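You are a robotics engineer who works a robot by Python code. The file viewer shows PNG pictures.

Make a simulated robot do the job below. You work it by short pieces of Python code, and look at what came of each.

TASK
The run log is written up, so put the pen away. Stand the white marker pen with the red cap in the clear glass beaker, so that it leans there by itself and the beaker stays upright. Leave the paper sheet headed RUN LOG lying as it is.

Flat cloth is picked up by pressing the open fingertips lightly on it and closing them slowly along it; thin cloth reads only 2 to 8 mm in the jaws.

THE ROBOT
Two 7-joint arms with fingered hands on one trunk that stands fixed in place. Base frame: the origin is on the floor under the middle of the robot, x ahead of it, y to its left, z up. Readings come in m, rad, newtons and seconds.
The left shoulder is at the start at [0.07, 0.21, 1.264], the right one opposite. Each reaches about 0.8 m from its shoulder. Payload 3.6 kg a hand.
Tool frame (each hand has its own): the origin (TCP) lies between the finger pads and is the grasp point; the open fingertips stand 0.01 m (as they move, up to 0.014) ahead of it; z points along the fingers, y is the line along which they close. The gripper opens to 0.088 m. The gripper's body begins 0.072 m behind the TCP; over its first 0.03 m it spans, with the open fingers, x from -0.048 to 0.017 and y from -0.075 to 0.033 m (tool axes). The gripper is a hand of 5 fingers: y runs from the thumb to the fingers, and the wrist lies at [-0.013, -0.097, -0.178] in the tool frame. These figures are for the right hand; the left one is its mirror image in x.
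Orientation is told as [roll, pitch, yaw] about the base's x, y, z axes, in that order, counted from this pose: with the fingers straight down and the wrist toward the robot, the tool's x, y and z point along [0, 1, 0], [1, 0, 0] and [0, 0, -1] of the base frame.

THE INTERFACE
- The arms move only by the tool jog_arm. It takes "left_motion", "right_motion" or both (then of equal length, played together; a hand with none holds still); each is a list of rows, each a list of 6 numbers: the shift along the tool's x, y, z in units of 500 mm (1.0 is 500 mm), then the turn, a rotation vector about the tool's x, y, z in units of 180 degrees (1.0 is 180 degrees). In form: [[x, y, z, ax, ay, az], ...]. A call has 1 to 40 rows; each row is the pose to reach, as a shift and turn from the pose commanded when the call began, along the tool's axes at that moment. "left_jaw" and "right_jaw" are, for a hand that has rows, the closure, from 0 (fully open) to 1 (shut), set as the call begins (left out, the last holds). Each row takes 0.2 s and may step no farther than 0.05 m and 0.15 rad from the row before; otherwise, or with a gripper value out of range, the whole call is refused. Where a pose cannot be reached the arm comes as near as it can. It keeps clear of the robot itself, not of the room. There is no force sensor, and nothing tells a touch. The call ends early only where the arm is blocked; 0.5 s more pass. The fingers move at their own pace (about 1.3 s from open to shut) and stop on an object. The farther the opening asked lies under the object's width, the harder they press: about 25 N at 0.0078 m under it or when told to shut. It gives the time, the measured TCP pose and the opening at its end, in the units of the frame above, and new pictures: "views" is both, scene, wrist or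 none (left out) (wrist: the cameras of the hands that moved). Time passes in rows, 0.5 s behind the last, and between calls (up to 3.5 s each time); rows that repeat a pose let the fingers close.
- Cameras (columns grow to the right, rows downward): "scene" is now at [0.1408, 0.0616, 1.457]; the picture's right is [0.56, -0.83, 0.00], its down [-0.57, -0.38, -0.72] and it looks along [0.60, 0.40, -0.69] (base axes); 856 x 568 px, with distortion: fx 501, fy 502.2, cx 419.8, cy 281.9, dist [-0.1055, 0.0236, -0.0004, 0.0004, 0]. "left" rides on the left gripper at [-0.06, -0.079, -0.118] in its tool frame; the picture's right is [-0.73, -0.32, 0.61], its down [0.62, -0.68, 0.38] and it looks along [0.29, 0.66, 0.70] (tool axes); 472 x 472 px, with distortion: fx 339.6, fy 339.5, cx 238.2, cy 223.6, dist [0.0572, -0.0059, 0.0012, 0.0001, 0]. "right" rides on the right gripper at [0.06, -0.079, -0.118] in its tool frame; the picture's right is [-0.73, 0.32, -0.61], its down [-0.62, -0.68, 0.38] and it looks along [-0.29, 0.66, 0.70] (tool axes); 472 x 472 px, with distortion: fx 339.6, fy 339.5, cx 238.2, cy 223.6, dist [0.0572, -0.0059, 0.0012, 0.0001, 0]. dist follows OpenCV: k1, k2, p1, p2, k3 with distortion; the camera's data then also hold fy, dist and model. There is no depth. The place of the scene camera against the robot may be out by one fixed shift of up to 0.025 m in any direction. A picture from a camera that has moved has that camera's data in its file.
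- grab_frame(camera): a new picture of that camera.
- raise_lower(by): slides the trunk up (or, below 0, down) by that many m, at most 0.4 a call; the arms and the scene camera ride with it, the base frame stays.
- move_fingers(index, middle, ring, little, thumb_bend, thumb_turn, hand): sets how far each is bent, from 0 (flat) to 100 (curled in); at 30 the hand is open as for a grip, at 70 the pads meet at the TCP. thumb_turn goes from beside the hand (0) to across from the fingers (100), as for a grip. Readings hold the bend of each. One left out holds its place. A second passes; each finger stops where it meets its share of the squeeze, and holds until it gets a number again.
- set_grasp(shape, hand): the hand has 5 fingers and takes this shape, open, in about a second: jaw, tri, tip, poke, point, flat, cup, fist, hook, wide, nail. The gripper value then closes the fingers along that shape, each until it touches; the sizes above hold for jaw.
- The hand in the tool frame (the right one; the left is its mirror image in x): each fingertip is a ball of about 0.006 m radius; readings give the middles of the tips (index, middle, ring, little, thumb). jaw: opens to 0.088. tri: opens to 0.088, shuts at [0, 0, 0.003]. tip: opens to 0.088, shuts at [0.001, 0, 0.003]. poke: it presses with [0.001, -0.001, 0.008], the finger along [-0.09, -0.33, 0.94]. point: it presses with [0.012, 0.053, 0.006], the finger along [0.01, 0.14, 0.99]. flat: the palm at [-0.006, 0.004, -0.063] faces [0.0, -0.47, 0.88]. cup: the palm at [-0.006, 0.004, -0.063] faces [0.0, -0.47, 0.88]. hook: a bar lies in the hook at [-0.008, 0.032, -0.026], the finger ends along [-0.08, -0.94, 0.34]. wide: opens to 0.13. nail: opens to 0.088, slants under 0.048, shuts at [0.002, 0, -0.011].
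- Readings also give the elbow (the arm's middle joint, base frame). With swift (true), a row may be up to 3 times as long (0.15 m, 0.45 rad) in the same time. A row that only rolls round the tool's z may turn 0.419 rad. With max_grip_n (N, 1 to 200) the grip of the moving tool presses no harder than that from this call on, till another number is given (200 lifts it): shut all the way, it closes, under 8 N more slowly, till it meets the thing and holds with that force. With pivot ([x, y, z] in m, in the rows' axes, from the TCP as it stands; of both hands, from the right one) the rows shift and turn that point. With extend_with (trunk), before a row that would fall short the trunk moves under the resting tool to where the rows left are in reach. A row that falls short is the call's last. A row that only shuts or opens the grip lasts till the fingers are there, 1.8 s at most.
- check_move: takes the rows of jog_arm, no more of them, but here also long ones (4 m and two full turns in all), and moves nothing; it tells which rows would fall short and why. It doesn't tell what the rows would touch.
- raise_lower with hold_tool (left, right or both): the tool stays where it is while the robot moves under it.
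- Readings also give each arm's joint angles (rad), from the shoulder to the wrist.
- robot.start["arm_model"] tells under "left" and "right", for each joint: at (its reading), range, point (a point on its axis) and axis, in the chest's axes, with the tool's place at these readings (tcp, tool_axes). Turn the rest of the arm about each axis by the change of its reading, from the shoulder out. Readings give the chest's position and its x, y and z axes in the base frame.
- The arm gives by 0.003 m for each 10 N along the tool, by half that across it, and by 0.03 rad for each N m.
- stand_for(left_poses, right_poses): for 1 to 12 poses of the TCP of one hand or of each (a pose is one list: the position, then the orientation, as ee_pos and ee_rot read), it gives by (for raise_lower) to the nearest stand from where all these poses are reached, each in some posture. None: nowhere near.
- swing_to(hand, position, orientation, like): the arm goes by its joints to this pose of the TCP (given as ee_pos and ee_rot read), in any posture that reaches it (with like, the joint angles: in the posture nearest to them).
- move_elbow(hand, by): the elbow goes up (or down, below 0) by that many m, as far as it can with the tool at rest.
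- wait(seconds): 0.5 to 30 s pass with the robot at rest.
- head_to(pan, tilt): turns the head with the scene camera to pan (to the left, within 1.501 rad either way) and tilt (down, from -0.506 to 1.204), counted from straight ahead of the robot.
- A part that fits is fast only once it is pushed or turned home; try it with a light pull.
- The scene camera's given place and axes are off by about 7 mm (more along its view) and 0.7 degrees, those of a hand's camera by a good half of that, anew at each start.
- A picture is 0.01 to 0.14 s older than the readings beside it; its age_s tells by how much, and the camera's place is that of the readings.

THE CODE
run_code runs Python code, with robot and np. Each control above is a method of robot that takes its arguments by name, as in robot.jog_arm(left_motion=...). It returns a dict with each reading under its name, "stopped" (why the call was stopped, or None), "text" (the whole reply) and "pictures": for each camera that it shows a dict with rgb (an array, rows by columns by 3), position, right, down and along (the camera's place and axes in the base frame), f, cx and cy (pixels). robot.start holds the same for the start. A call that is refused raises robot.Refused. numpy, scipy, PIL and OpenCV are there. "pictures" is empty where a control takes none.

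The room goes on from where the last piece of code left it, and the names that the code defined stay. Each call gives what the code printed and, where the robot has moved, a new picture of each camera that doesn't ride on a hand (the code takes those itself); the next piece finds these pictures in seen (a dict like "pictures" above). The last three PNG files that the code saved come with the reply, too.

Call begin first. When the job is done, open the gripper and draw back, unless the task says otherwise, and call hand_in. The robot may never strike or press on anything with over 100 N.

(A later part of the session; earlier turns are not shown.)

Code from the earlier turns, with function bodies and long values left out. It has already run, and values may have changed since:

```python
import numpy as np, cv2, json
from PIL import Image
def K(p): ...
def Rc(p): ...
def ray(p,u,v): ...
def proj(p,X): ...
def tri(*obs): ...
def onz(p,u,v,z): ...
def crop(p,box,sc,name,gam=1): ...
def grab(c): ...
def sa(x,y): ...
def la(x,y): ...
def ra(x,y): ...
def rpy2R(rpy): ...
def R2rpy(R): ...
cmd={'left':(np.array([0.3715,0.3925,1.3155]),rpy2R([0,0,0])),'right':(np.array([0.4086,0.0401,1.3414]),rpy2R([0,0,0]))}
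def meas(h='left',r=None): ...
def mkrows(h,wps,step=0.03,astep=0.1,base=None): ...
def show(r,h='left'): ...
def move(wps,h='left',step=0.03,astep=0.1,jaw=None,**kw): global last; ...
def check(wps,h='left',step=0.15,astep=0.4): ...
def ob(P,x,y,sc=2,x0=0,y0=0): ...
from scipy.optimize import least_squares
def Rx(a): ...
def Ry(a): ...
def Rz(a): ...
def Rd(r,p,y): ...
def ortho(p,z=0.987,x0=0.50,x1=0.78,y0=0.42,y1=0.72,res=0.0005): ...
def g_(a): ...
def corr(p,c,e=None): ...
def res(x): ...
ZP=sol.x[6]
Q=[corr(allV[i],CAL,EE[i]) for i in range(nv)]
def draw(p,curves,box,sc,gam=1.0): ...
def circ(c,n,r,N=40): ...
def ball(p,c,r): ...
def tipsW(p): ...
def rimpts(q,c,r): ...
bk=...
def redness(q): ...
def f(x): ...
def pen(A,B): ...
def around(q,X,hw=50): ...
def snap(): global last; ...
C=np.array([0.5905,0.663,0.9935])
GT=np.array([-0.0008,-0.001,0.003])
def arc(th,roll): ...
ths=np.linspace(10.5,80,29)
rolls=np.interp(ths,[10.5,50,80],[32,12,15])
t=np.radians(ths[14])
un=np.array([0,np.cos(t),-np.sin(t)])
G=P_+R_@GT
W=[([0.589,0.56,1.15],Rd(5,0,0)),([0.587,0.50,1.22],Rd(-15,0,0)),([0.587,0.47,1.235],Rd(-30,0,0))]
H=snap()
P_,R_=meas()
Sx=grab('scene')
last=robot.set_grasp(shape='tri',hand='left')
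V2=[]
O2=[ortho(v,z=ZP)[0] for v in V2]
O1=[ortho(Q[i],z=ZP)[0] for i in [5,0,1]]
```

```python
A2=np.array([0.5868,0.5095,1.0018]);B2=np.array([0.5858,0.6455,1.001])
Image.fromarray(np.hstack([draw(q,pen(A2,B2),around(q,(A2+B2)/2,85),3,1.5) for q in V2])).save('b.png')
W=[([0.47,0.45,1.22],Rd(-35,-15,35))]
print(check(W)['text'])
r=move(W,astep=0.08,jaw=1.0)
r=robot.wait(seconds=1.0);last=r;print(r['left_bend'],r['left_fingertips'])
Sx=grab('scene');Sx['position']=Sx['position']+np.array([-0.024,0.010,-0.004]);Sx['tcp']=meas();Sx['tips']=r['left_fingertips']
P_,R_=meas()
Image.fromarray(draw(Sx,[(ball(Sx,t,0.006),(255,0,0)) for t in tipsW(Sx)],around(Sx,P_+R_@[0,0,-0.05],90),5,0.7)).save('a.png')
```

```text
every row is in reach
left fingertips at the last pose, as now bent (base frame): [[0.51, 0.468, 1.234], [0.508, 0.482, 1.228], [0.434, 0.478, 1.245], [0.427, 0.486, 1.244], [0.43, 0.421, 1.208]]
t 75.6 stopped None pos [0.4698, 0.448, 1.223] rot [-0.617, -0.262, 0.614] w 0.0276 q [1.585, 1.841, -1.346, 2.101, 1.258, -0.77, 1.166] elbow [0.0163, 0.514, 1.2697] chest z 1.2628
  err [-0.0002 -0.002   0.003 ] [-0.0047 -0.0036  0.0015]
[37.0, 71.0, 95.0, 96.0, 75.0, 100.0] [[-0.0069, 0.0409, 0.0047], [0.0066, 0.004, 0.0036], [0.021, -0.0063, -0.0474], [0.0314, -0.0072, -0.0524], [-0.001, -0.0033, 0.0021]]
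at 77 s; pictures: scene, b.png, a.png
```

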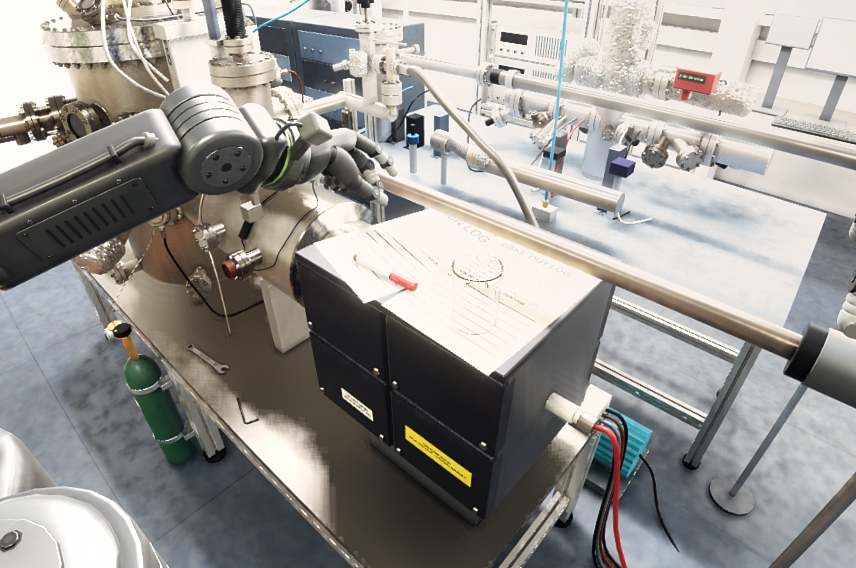

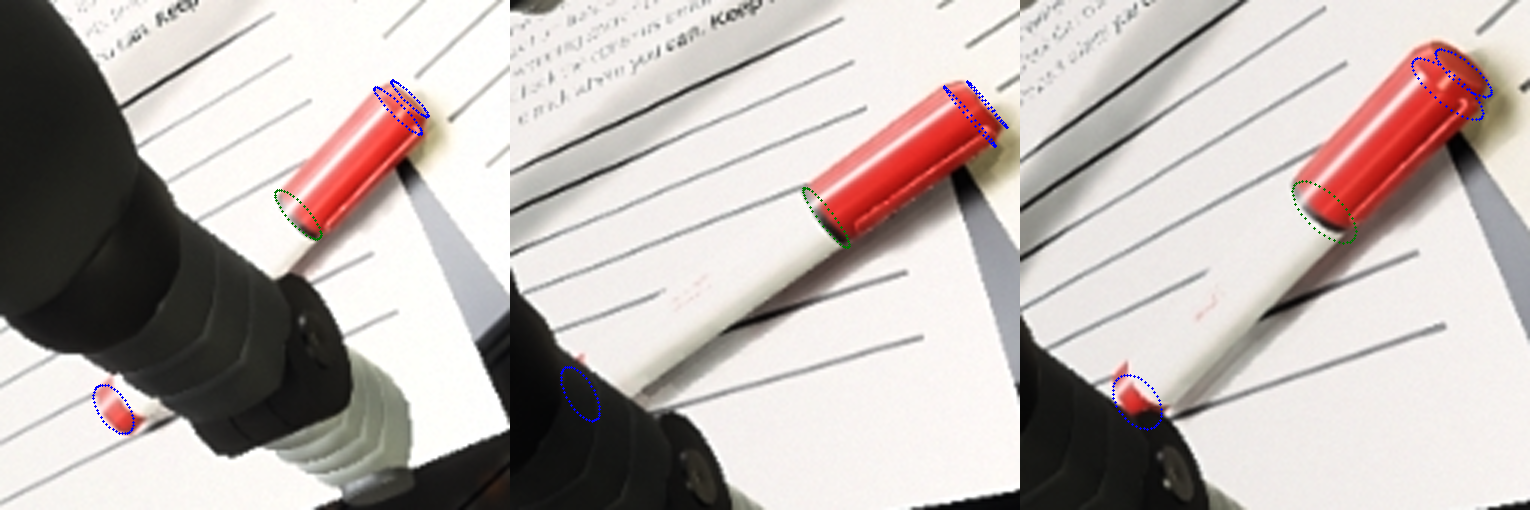

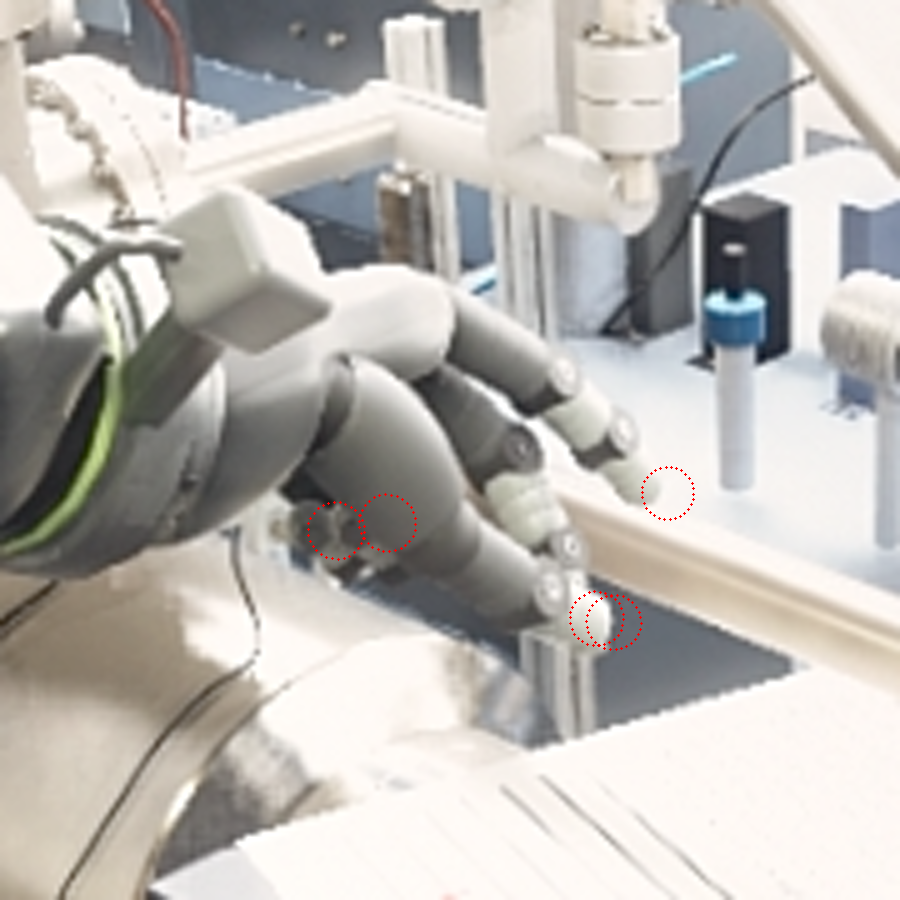

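```python
def jaw(j,n=3,**kw):
    global last
    r=robot.jog_arm(left_motion=[[0]*6]*n,left_jaw=j,**kw);last=r
    print('jaw',j,kw,'t',r['t'],'w',r['left_gripper_width'],r['left_bend'],[r['left_fingertips'][i] for i in (0,1,4)],r['stopped']);return r
for N in [6,12,25]:
    jaw(0.58,max_grip_n=N)
    jaw(0.72)
    jaw(1.0)
    r=robot.wait(seconds=1.0);print('   after',r['left_gripper_width'],r['left_bend'])
jaw(0.58)
```

```text
jaw 0.58 {'max_grip_n': 6} t 79.1 w 0.035 [53.0, 53.0, 95.0, 96.0, 54.0, 100.0] [[-0.0079, 0.0238, 0.0036], [0.0069, 0.0238, 0.0037], [-0.0002, -0.025, 0.0031]] None
jaw 0.72 {} t 80.1 w 0.0238 [58.0, 60.0, 95.0, 96.0, 60.0, 100.0] [[-0.0066, 0.0197, 0.0028], [0.0065, 0.0177, 0.0022], [0.0001, -0.0188, 0.003]] None
jaw 1.0 {} t 82.0 w 0.0 [70.0, 71.0, 99.0, 100.0, 70.0, 100.0] [[-0.007, 0.002, 0.0029], [0.0087, 0.0028, 0.0029], [0.0016, -0.0037, 0.0038]] None
   after 0.0 [70.0, 71.0, 98.0, 99.0, 70.0, 100.0]
jaw 0.58 {'max_grip_n': 12} t 84.7 w 0.0363 [53.0, 53.0, 95.0, 97.0, 54.0, 100.0] [[-0.0075, 0.0241, 0.0034], [0.0071, 0.0245, 0.0039], [0.0, -0.0249, 0.0015]] None
jaw 0.72 {} t 85.9 w 0.0258 [59.0, 59.0, 95.0, 96.0, 58.0, 100.0] [[-0.0058, 0.0184, 0.0038], [0.0079, 0.0191, 0.0024], [-0.0001, -0.0193, 0.0021]] None
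jaw 1.0 {} t 88.2 w 0.0 [71.0, 72.0, 98.0, 99.0, 72.0, 100.0] [[-0.0069, 0.0022, 0.0031], [0.0075, 0.0004, 0.0022], [-0.0013, -0.0033, 0.0006]] None
   after 0.0 [71.0, 72.0, 100.0, 100.0, 72.0, 100.0]
jaw 0.58 {'max_grip_n': 25} t 90.7 w 0.0363 [53.0, 54.0, 95.0, 96.0, 54.0, 100.0] [[-0.0068, 0.0255, 0.0042], [0.0071, 0.0244, 0.0032], [-0.0001, -0.0258, 0.0029]] None
jaw 0.72 {} t 91.7 w 0.0233 [58.0, 59.0, 95.0, 96.0, 59.0, 100.0] [[-0.0066, 0.0176, 0.0038], [0.0073, 0.0183, 0.0033], [0.001, -0.0194, 0.0022]] None
jaw 1.0 {} t 93.6 w 0.0001 [72.0, 75.0, 99.0, 99.0, 74.0, 100.0] [[-0.0061, -0.0027, 0.0007], [0.0076, -0.0051, -0.0018], [0.0003, 0.0083, -0.0015]] None
   after 0.0001 [72.0, 75.0, 100.0, 100.0, 74.0, 100.0]
jaw 0.58 {} t 96.1 w 0.0365 [53.0, 54.0, 95.0, 96.0, 54.0, 100.0] [[-0.0068, 0.0241, 0.0032], [0.0065, 0.024, 0.0027], [-0.0003, -0.0249, 0.0023]] None
at 96 s; pictures: scene
```

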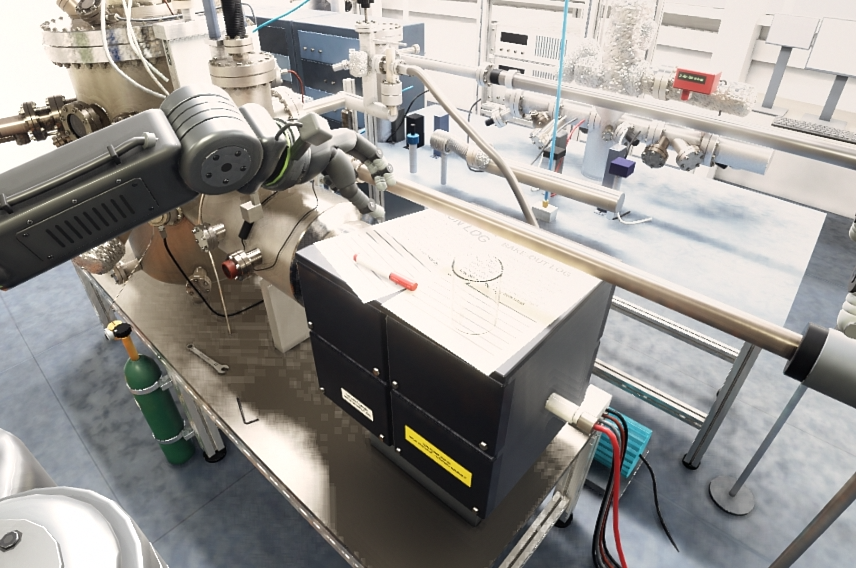

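```python
A2=np.array([0.5872,0.5092,1.0018]);B2=np.array([0.5860,0.6452,1.001])
u2=(B2-A2)/np.linalg.norm(B2-A2);GP=A2+u2*0.018
RG=Rd(17,0,0.4);GT=np.array([0,-0.0005,0.003]);TG=GP-RG@GT+[0,0,-0.0005];print(TG)
W=[([0.57,TG[1],1.14],RG)]
print(check(W+[(TG,RG)])['text'])
r=move(W,astep=0.08,max_grip_n=12)
r=move([(TG+[0,0,0.04],RG)],step=0.015)
r=move([(TG+[0,0,0.013],RG)],step=0.007)
H=snap(); print([tipsW(H)[i] for i in (0,1,4)],meas()[0])
Image.fromarray(draw(H,pen(A2,B2)+[(ball(H,tipsW(H)[i],0.006),(255,255,0)) for i in (0,1,4)],(140,200,400,460),4,1.0)).save('a.png')
```

```text
[0.5875 0.5263 1.0041]
every row is in reach
left fingertips at the last pose, as now bent (base frame): [[0.611, 0.52, 1.001], [0.611, 0.533, 1.005], [0.581, 0.532, 1.056], [0.58, 0.539, 1.064], [0.562, 0.526, 1.004]]
t 99.5 stopped None pos [0.5697, 0.5269, 1.1407] rot [0.299, 0.004, 0.006] w 0.0365 q [1.51, 1.293, -1.339, 1.447, 1.164, -1.138, 0.103] elbow [0.181, 0.4966, 1.2697] chest z 1.2688
  err [-0.0003  0.0006  0.0007] [ 0.0023  0.004  -0.001 ]
t 101.5 stopped None pos [0.5872, 0.526, 1.0447] rot [0.299, 0.004, 0.006] w 0.0365 q [1.323, 1.232, -1.384, 1.36, 1.096, -0.909, 0.178] elbow [0.1948, 0.4923, 1.2412] chest z 1.2688
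  err [-0.0003 -0.0003  0.0006] [ 0.0023  0.004  -0.001 ]
t 102.6 stopped None pos [0.5867, 0.5267, 1.0197] rot [0.3, 0.004, 0.006] w 0.0365 q [1.271, 1.222, -1.395, 1.347, 1.07, -0.852, 0.208] elbow [0.1967, 0.4885, 1.2333] chest z 1.2688
  err [-0.0008  0.0004  0.0026] [ 0.0033  0.004  -0.001 ]
[array([0.6107, 0.5212, 1.0146]), array([0.6106, 0.5338, 1.019 ]), array([0.5617, 0.5268, 1.0175])] [0.5866 0.5266 1.0197]
at 103 s; pictures: scene, a.png
```

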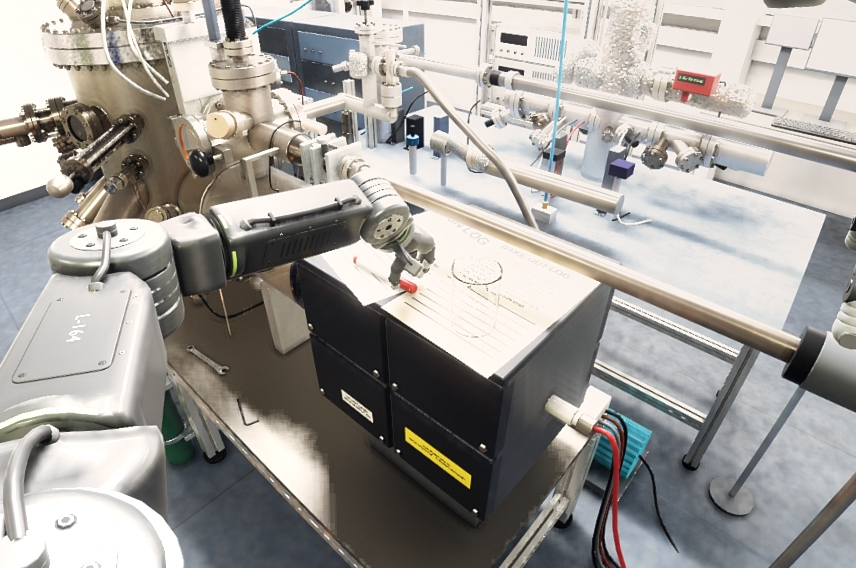

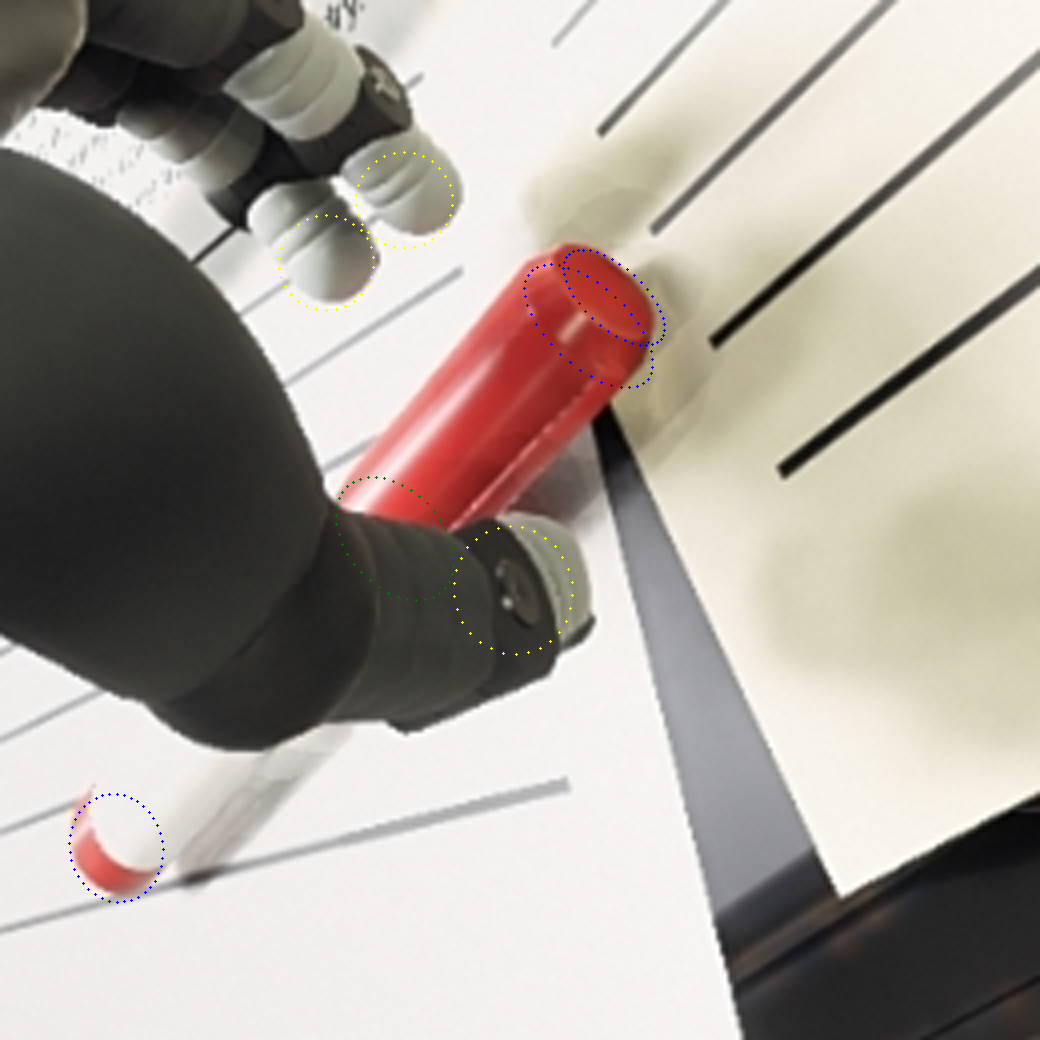

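```python
A2=A2+[0.0008,0,0]
jaw(0.67)
tgt=np.array([0.5883,0.5267,1.0045])
r=move([(cmd['left'][0]+(tgt-meas()[0])+[0,0,0.001],RG)],step=0.005)
r=robot.wait(seconds=0.5);last=r
e=tgt-meas()[0];print('rest',e)
if np.abs(e).max()>0.0006: r=move([(cmd['left'][0]+e*0.8,RG)],step=0.005)
H=snap(); print([tipsW(H)[i] for i in (0,1,4)],meas()[0])
Image.fromarray(draw(H,pen(A2,B2)+[(ball(H,tipsW(H)[i],0.006),(255,255,0)) for i in (0,1,4)],(140,200,400,460),4,1.0)).save('a.png')
```

```text
jaw 0.67 {} t 104.1 w 0.0289 [57.0, 57.0, 95.0, 96.0, 57.0, 100.0] [[-0.0072, 0.0201, 0.003], [0.0072, 0.0202, 0.003], [0.0005, -0.0199, 0.0023]] None
t 105.2 stopped None pos [0.5879, 0.5266, 1.0042] rot [0.299, 0.002, 0.006] w 0.0289 q [1.243, 1.204, -1.4, 1.319, 1.059, -0.817, 0.218] elbow [0.2006, 0.4857, 1.2285] chest z 1.2688
  err [-0.0013  0.0003  0.0014] [ 0.0023  0.002  -0.001 ]
rest [0.0006 0.0003 0.0005]
t 106.1 stopped None pos [0.5879, 0.5269, 1.0041] rot [0.298, 0.002, 0.005] w 0.0293 q [1.243, 1.204, -1.4, 1.319, 1.059, -0.815, 0.218] elbow [0.2031, 0.4871, 1.231] chest z 1.2688
  err [-0.0018  0.0003  0.0009] [ 0.0013  0.002  -0.002 ]
[array([0.6088, 0.5206, 0.999 ]), array([0.6082, 0.5348, 1.0035]), array([0.5674, 0.5272, 1.0025])] [0.588  0.5269 1.0043]
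at 107 s; pictures: scene, a.png
```

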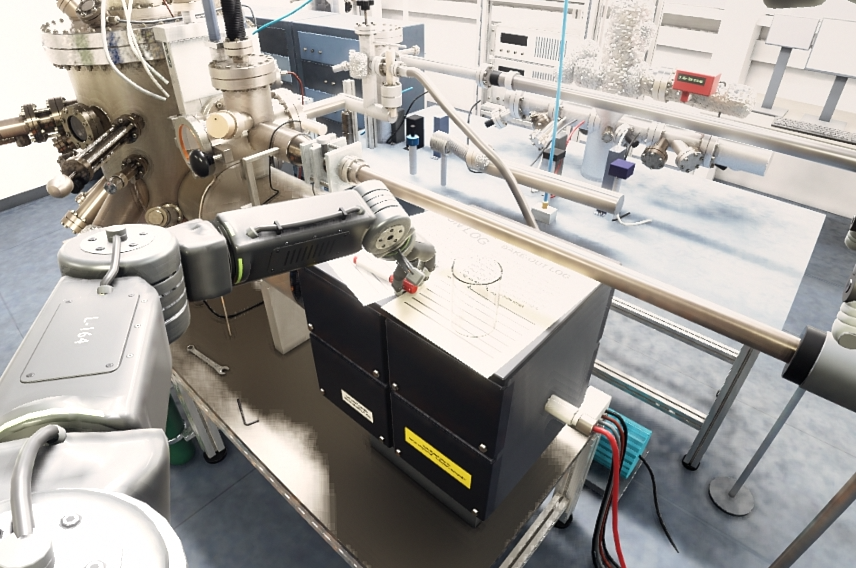

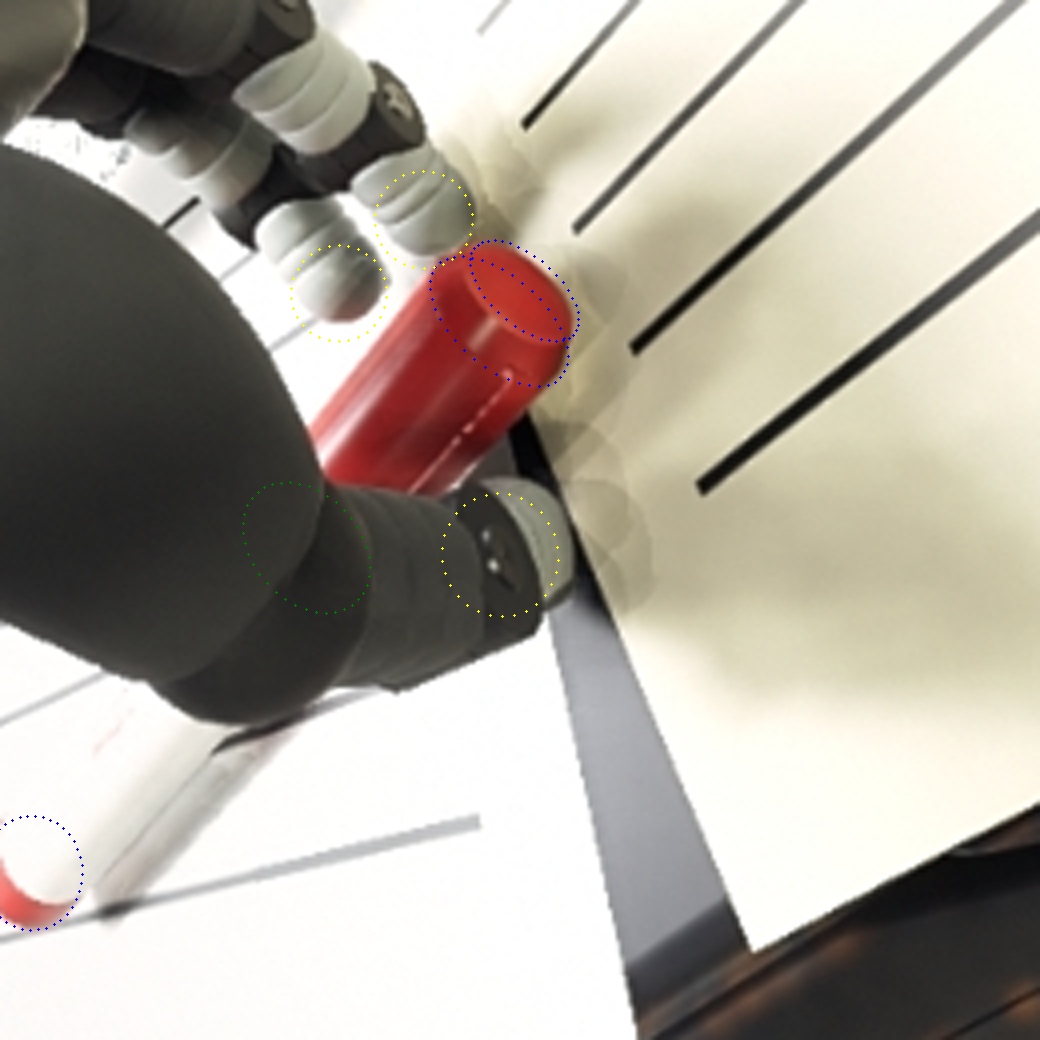

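```python
def cropH(H,At,Bt,sc=2.5):
    P_,R_=H['tcp'];return draw(H,pen(P_+R_@At,P_+R_@Bt),(100,200,340,460),sc,1.0)
jaw(0.76)
jaw(1.0,n=5,max_grip_n=12)
H0=snap();P_,R_=meas(); At=R_.T@(A2-P_); Bt=R_.T@(B2-P_); print(At,Bt)
r=move([(cmd['left'][0]+[0,0,0.015],RG)],step=0.004)
H1=snap();print(last['left_gripper_width'],last['left_bend'])
r=robot.wait(seconds=5)
H2=snap();print(last['left_gripper_width'],last['left_bend'],last['left_fingertips'])
Image.fromarray(np.hstack([cropH(h_,At,Bt) for h_ in (H0,H1,H2)])).save('a.png')
```

```text
jaw 0.76 {} t 108.1 w 0.017 [63.0, 62.0, 99.0, 100.0, 63.0, 100.0] [[-0.0074, 0.0131, 0.0033], [0.0071, 0.0142, 0.0033], [0.0002, -0.014, 0.0017]] None
jaw 1.0 {'max_grip_n': 12} t 109.4 w 0.0143 [64.0, 64.0, 100.0, 100.0, 64.0, 100.0] [[-0.0064, 0.0121, 0.0045], [0.0067, 0.0137, 0.0019], [-0.0003, -0.0123, 0.0028]] None
[-0.0168 -0.0022 -0.0008] [ 0.113  -0.0035  0.0399]
t 111.1 stopped None pos [0.5882, 0.5264, 1.0192] rot [0.298, 0.004, 0.005] w 0.0142 q [1.265, 1.213, -1.384, 1.332, 1.072, -0.853, 0.199] elbow [0.2012, 0.4903, 1.2344] chest z 1.2688
  err [-0.0015 -0.0002  0.001 ] [ 0.0013  0.004  -0.002 ]
0.0142 [64.0, 64.0, 100.0, 100.0, 64.0, 100.0]
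0.0142 [64.0, 64.0, 100.0, 100.0, 64.0, 100.0] [[-0.0064, 0.0121, 0.0045], [0.0067, 0.0134, 0.0028], [0.0209, -0.004, -0.0551], [0.031, -0.0052, -0.0583], [-0.0003, -0.0123, 0.0028]]
at 117 s; pictures: scene, a.png
```

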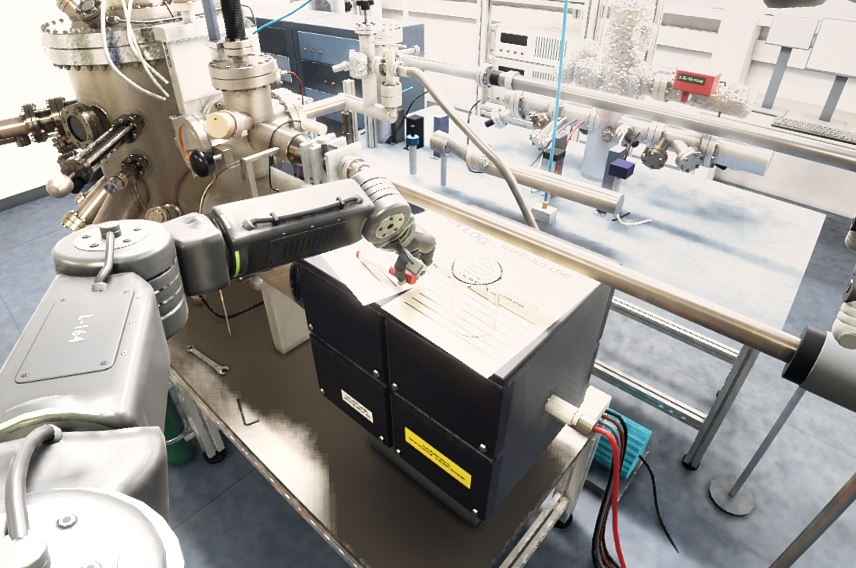

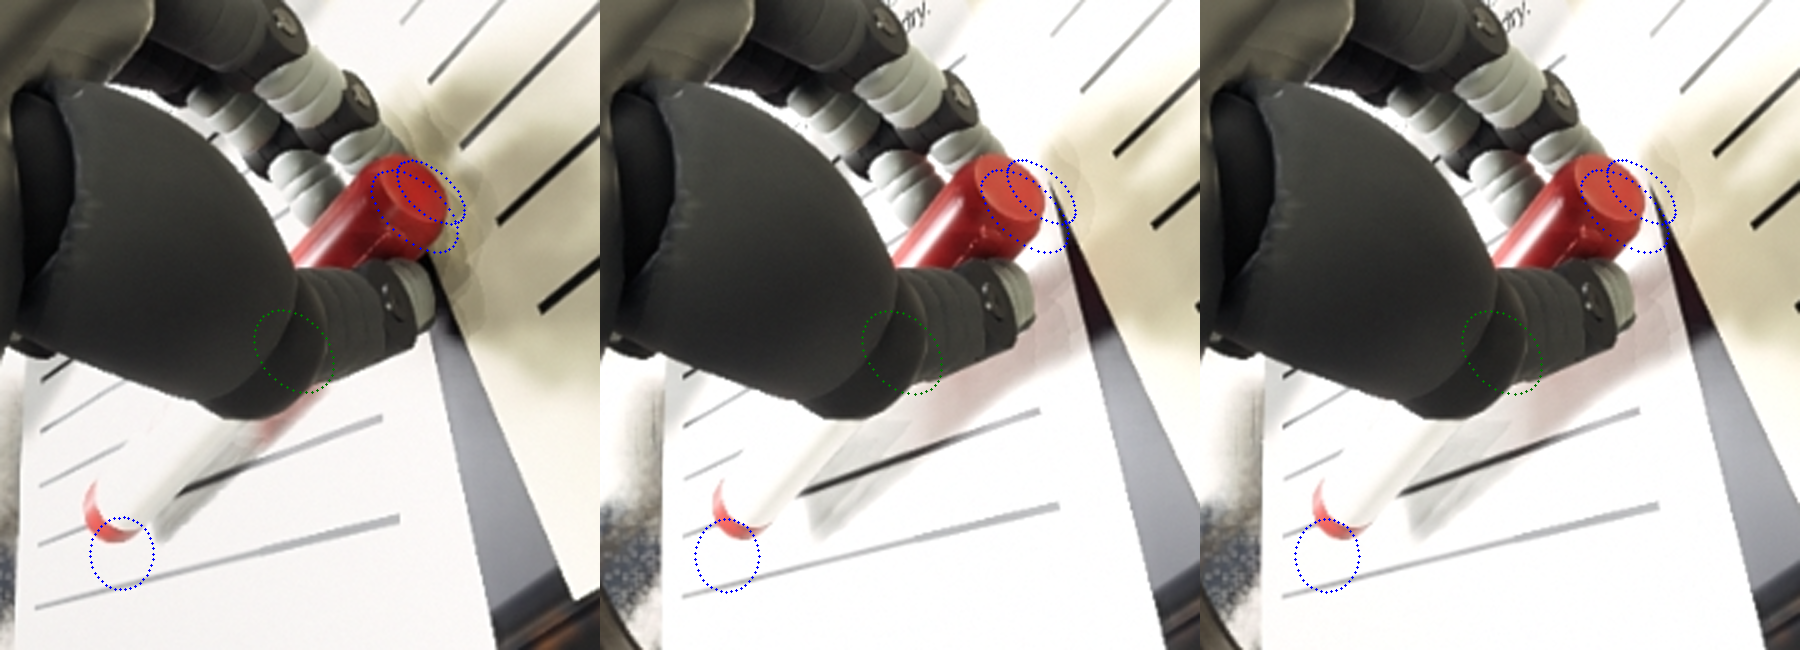

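```python
p=cmd['left'][0].copy()
r=move([(p+[0,0,0.018],RG)],step=0.005)
H3=snap();print(last['left_gripper_width'],last['left_bend'])
p=cmd['left'][0].copy()
r=move([(p+[0,0.015,0.015],Rd(10,0,0.4)),(p,RG),(p+[0,0.015,0.015],Rd(10,0,0.4)),(p,RG)],step=0.008,astep=0.04)
H4=snap();print(last['left_gripper_width'],last['left_bend'],last['left_fingertips'])
Image.fromarray(np.hstack([cropH(h_,At,Bt) for h_ in (H2,H3,H4)])).save('a.png')
```

```text
t 118.3 stopped None pos [0.5908, 0.5265, 1.0372] rot [0.298, 0.004, 0.005] w 0.0142 q [1.293, 1.22, -1.365, 1.346, 1.084, -0.895, 0.182] elbow [0.1996, 0.4872, 1.2363] chest z 1.2688
  err [ 0.0011 -0.0001  0.001 ] [ 0.0013  0.004  -0.002 ]
0.0142 [64.0, 64.0, 100.0, 100.0, 64.0, 100.0]
t 122.6 stopped None pos [0.5893, 0.5278, 1.0374] rot [0.291, 0.003, 0.006] w 0.0142 q [1.283, 1.218, -1.365, 1.34, 1.089, -0.885, 0.18] elbow [0.1966, 0.4871, 1.2421] chest z 1.2721
  err [-0.0004  0.0012  0.0012] [-0.0057  0.003  -0.001 ]
0.0142 [64.0, 64.0, 100.0, 100.0, 64.0, 100.0] [[-0.0064, 0.0121, 0.0045], [0.0068, 0.0126, 0.0029], [0.0209, -0.004, -0.0551], [0.031, -0.0052, -0.0583], [-0.0003, -0.0123, 0.0028]]
at 123 s; pictures: scene, a.png
```

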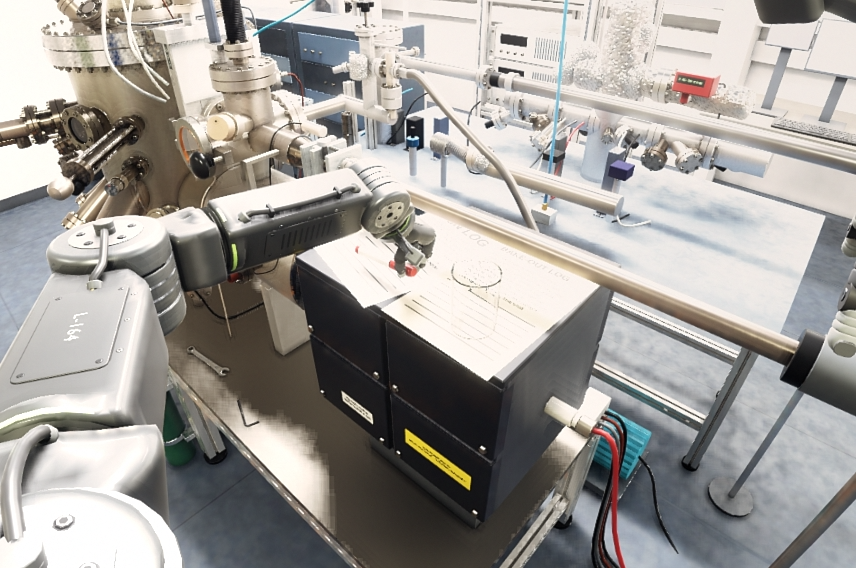

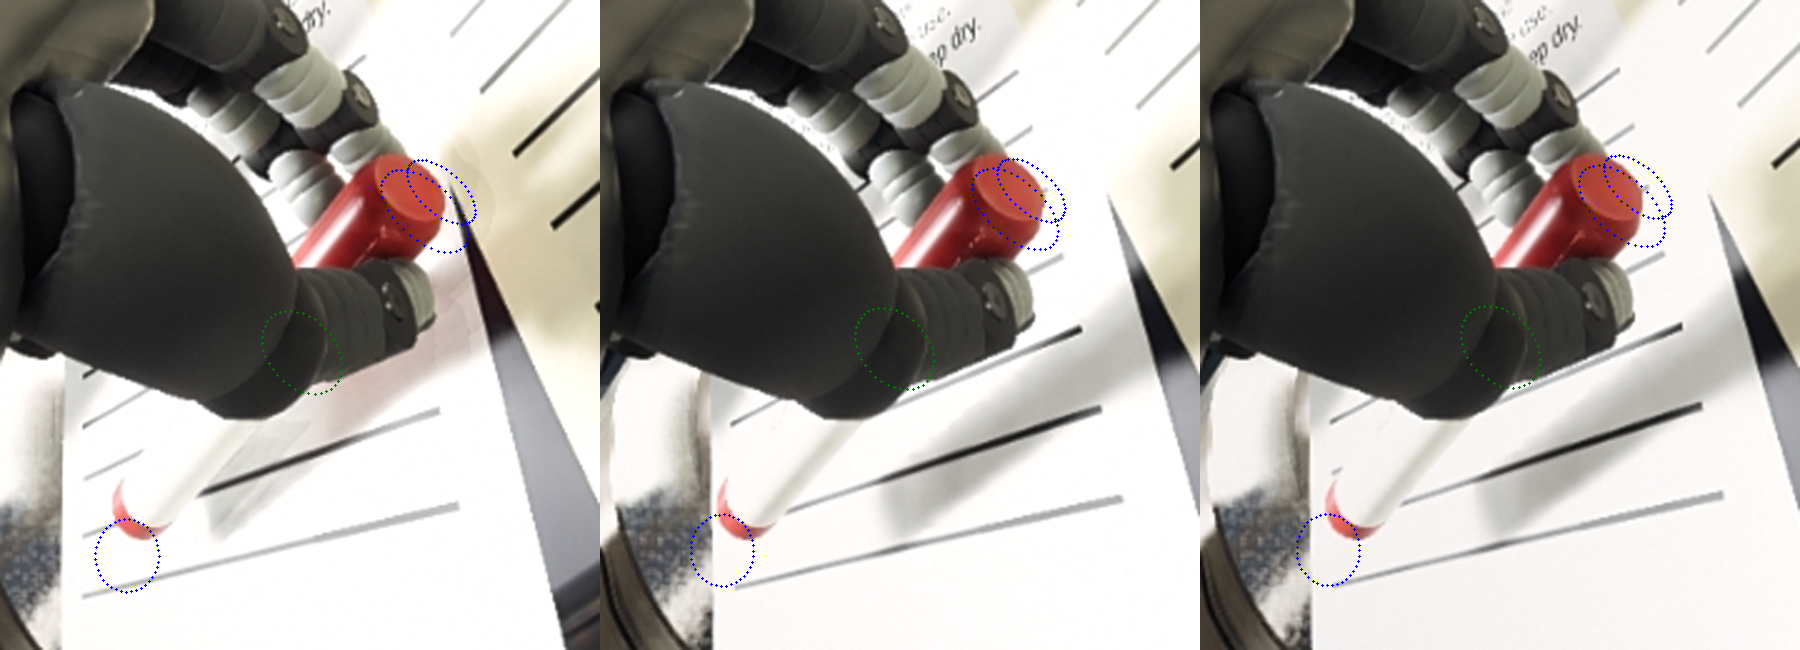

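```python
def toolcam(H):
    P_,R_=H['tcp'];q=dict(H);q['position']=R_.T@(H['position']-P_)
    for k in('right','down','along'): q[k]=R_.T@H[k]
    return q
TC=[toolcam(h_) for h_ in (H0,H1,H2,H3,H4,H)]
TCAM=dict(TC[0])
for k in('position','right','down','along'): TCAM[k]=np.mean([t[k] for t in TC],0)
def fitpen(a,b):
    def f(x):
        A_=x[:3];d=x[3:]/np.linalg.norm(x[3:]);g=A_+d*0.0178
        return np.r_[(proj(TCAM,A_)[0]-a)/0.7,(proj(TCAM,A_+d*0.136)[0]-b)/1.0,(g-[0,0,0.002])/[0.001,0.0012,0.002],np.linalg.norm(x[3:])-1]
    s=least_squares(f,[-0.016,0,-0.004,0.92,0,0.38]);A_=s.x[:3];d=s.x[3:]/np.linalg.norm(s.x[3:])
    print('A',A_,'d',d,'alpha',np.degrees(np.arctan2(d[2],d[0])),'res',np.round(s.fun,1));return A_,A_+d*0.136
At,Bt=fitpen([265,275.8],[162,403])
def cropT(H,sc=2.5):
    q=dict(TCAM);q['rgb']=H['rgb'];return draw(q,pen(At,Bt),(100,200,340,460),sc,1.0)
P_,R_=meas();print('tail now',P_+R_@Bt)
def bytail(T,R): return (np.array(T)-R@Bt,R)
W=[bytail([0.603,0.63,1.02],Rd(0,0,0)),bytail([0.603,0.605,1.02],Rd(-20,0,5))]
print([w[0] for w in W]);print(check(W)['text'])
r=move(W,step=0.008,astep=0.04)
H5=snap();print(last['left_gripper_width'],last['left_bend'],last['left_fingertips'])
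Image.fromarray(np.hstack([cropT(h_,3) for h_ in (H4,H5)])).save('a.png')
```

```text
A [-0.015  -0.0022 -0.0054] d [0.9162 0.0553 0.397 ] alpha 23.429018240487128 res [ 0.2 -0.4  0.  -0.1  1.4 -1.  -0.1  0. ]
tail now [0.5941 0.6451 1.0232]
[array([0.5977, 0.5204, 1.0686]), array([0.6052, 0.5185, 1.1032])]
every row is in reach
left fingertips at the last pose, as now bent (base frame): [[0.617, 0.511, 1.103], [0.617, 0.524, 1.099], [0.597, 0.556, 1.149], [0.595, 0.566, 1.149], [0.593, 0.516, 1.103]]
t 127.8 stopped None pos [0.6051, 0.5182, 1.1054] rot [-0.348, -0.001, 0.087] w 0.0139 q [1.319, 1.117, -1.115, 0.883, 1.778, -1.089, -0.155] elbow [0.2257, 0.4738, 1.2471] chest z 1.2721
  err [-0.0001 -0.0003  0.0022] [ 0.0011 -0.0009 -0.0003]
0.0139 [64.0, 64.0, 100.0, 100.0, 64.0, 100.0] [[-0.0064, 0.0121, 0.0045], [0.0068, 0.0126, 0.0029], [0.0209, -0.004, -0.0551], [0.031, -0.0052, -0.0583], [-0.0003, -0.0123, 0.0028]]
at 128 s; pictures: scene, a.png
```

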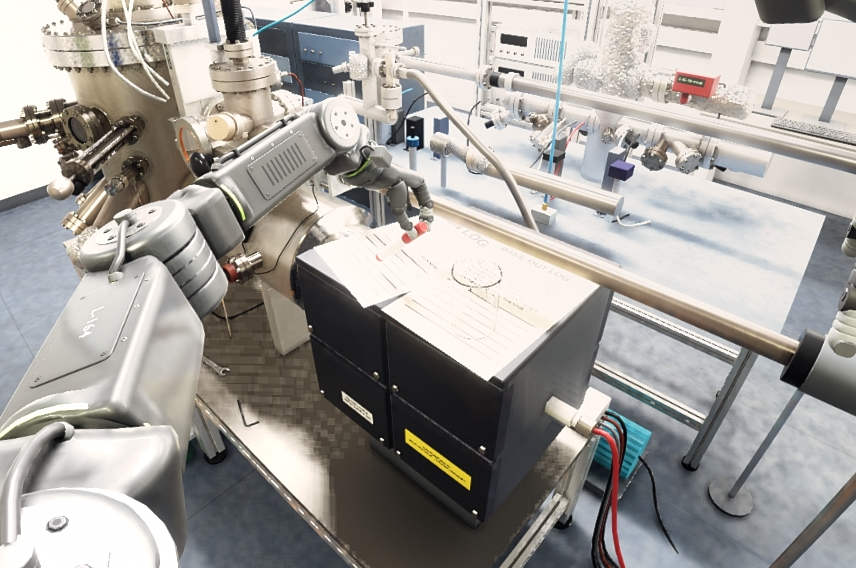

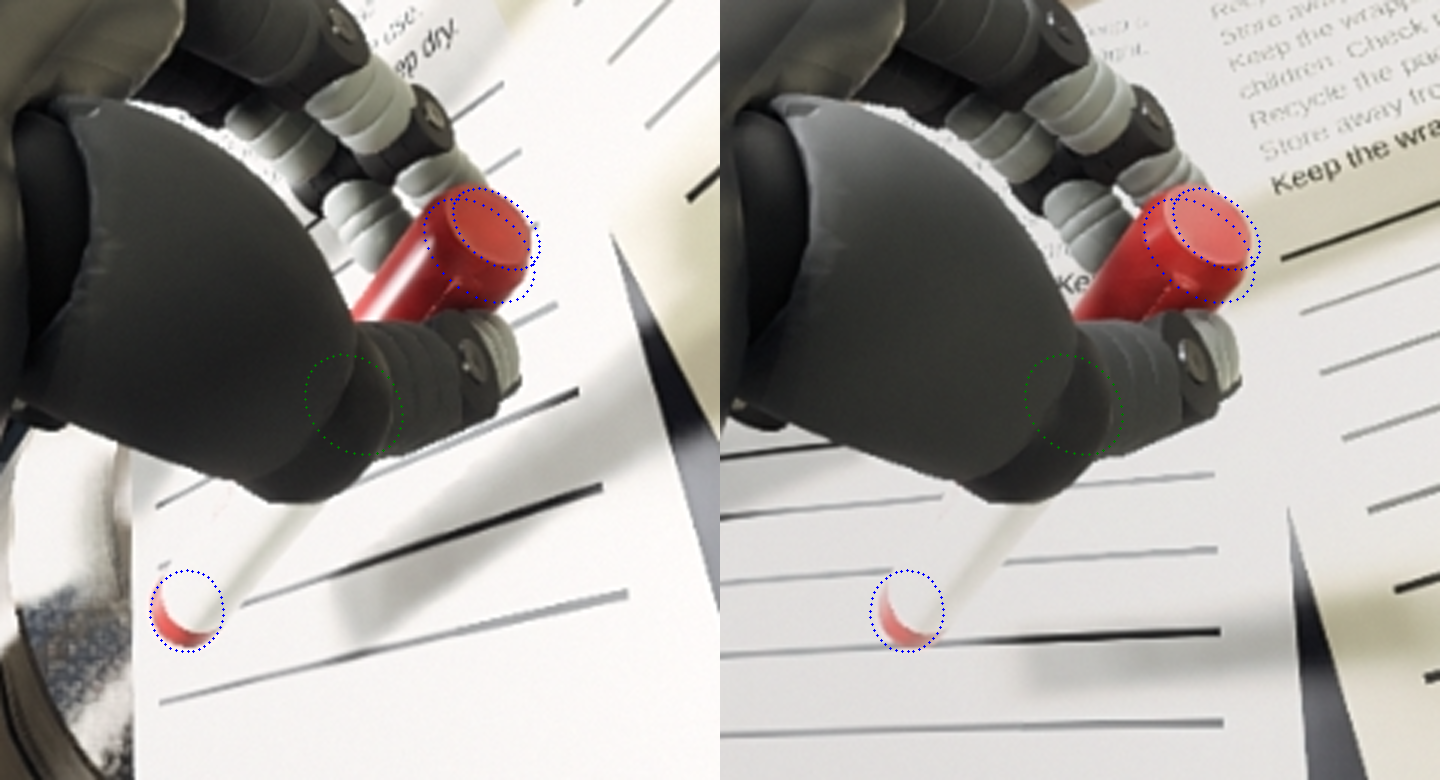

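```python
Rb=Rd(-50,0,15)
W=[bytail([0.603,0.57,1.02],Rd(-35,0,10)),bytail([0.603,0.525,1.02],Rb)]
W2=[bytail([0.60,0.505,1.11],Rb),bytail([0.595,0.405,1.11],Rb),bytail([0.591,0.412,1.0],Rb)]
print([w[0] for w in W+W2]);print(check(W+W2)['text'])
r=move(W,step=0.008,astep=0.04)
H6=snap();print(last['left_gripper_width'],last['left_bend'],last['left_fingertips'])
Image.fromarray(np.hstack([cropT(h_,3) for h_ in (H5,H6)])).save('a.png')
Sx=grab('scene');crop(Sx,(340,130,560,370),4,'b.png',1.5)
```

```text
[array([0.6085, 0.5081, 1.1227]), array([0.6065, 0.4915, 1.1353]), array([0.6035, 0.4715, 1.2253]), array([0.5985, 0.3715, 1.2253]), array([0.5945, 0.3785, 1.1153])]
every row is in reach
left fingertips at the last pose, as now bent (base frame): [[0.607, 0.374, 1.119], [0.606, 0.383, 1.109], [0.576, 0.431, 1.136], [0.572, 0.439, 1.131], [0.583, 0.373, 1.115]]
t 131.7 stopped None pos [0.6061, 0.4918, 1.1383] rot [-0.876, 0.002, 0.264] w 0.0139 q [1.19, 1.187, -1.028, 0.913, 2.213, -1.005, 0.014] elbow [0.2064, 0.4842, 1.2327] chest z 1.27
  err [-0.0004  0.0003  0.003 ] [-0.0037  0.0011  0.0022]
0.0139 [64.0, 64.0, 100.0, 100.0, 64.0, 100.0] [[-0.0064, 0.0121, 0.0045], [0.0068, 0.0126, 0.0029], [0.0209, -0.004, -0.0551], [0.031, -0.0052, -0.0583], [-0.0003, -0.0123, 0.0028]]
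at 132 s; pictures: scene, a.png, b.png
```

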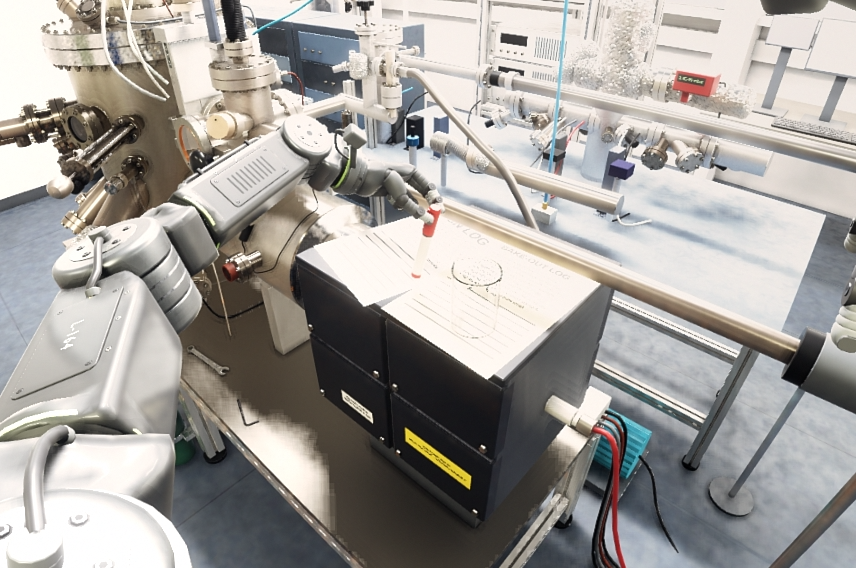

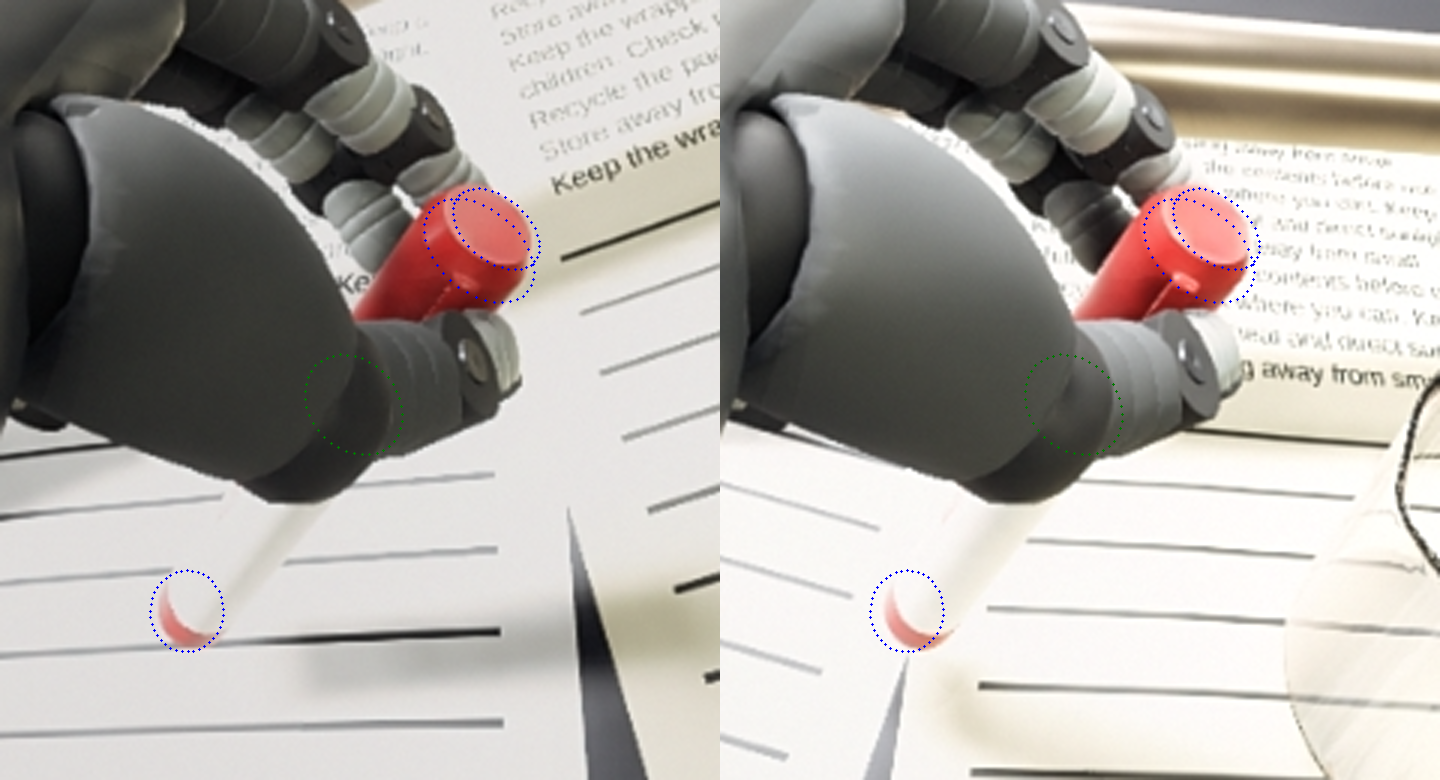

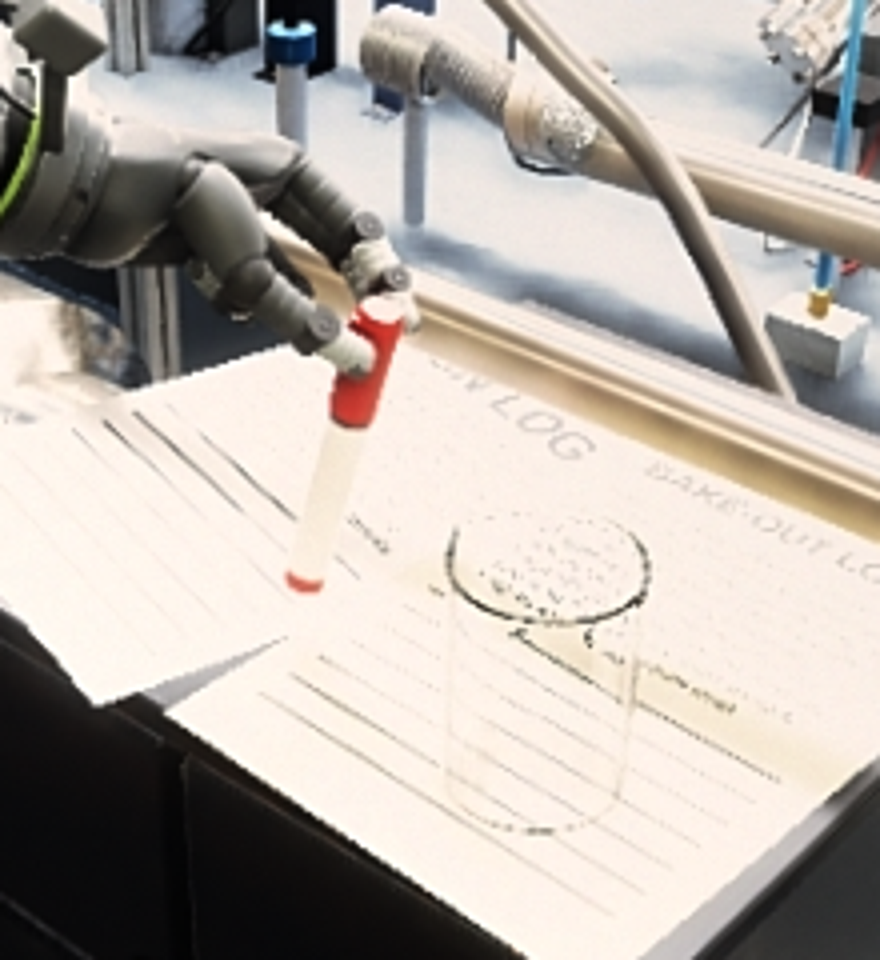

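```python
At,Bt=fitpen([264,275.6],[166,403])
W=[bytail([0.60,0.495,1.108],Rb),bytail([0.596,0.398,1.108],Rb)]
r=move(W,step=0.009,astep=0.04)
H7=snap();print(last['left_gripper_width'],last['left_bend'])
P_,R_=meas();print('tail',P_+R_@Bt,'top',P_+R_@At)
Image.fromarray(draw(H7,pen(P_+R_@At,P_+R_@Bt)+[(circ(bk[:3],[0,0,1],bk[3]),(255,0,0))],(60,220,320,472),4,1.5)).save('a.png')
Sx=grab('scene');crop(Sx,(380,110,600,360),4,'b.png',1.5)
```

```text
A [-0.0148 -0.0021 -0.0058] d [0.9071 0.0512 0.4178] alpha 24.73183365336639 res [ 0.2 -0.4  0.  -0.1  1.4 -1.  -0.2  0. ]
t 137.1 stopped None pos [0.5976, 0.3658, 1.2246] rot [-0.876, 0.0, 0.266] w 0.0139 q [1.323, 1.285, -1.068, 1.485, 1.881, -0.866, 0.642] elbow [0.1826, 0.4956, 1.2602] chest z 1.2737
  err [-0.0017 -0.0013  0.0006] [-0.0032 -0.0009  0.0042]
0.0139 [64.0, 64.0, 100.0, 100.0, 64.0, 100.0]
tail [0.5943 0.3963 1.1084] top [0.5968 0.3603 1.2396]
at 138 s; pictures: scene, a.png, b.png
```

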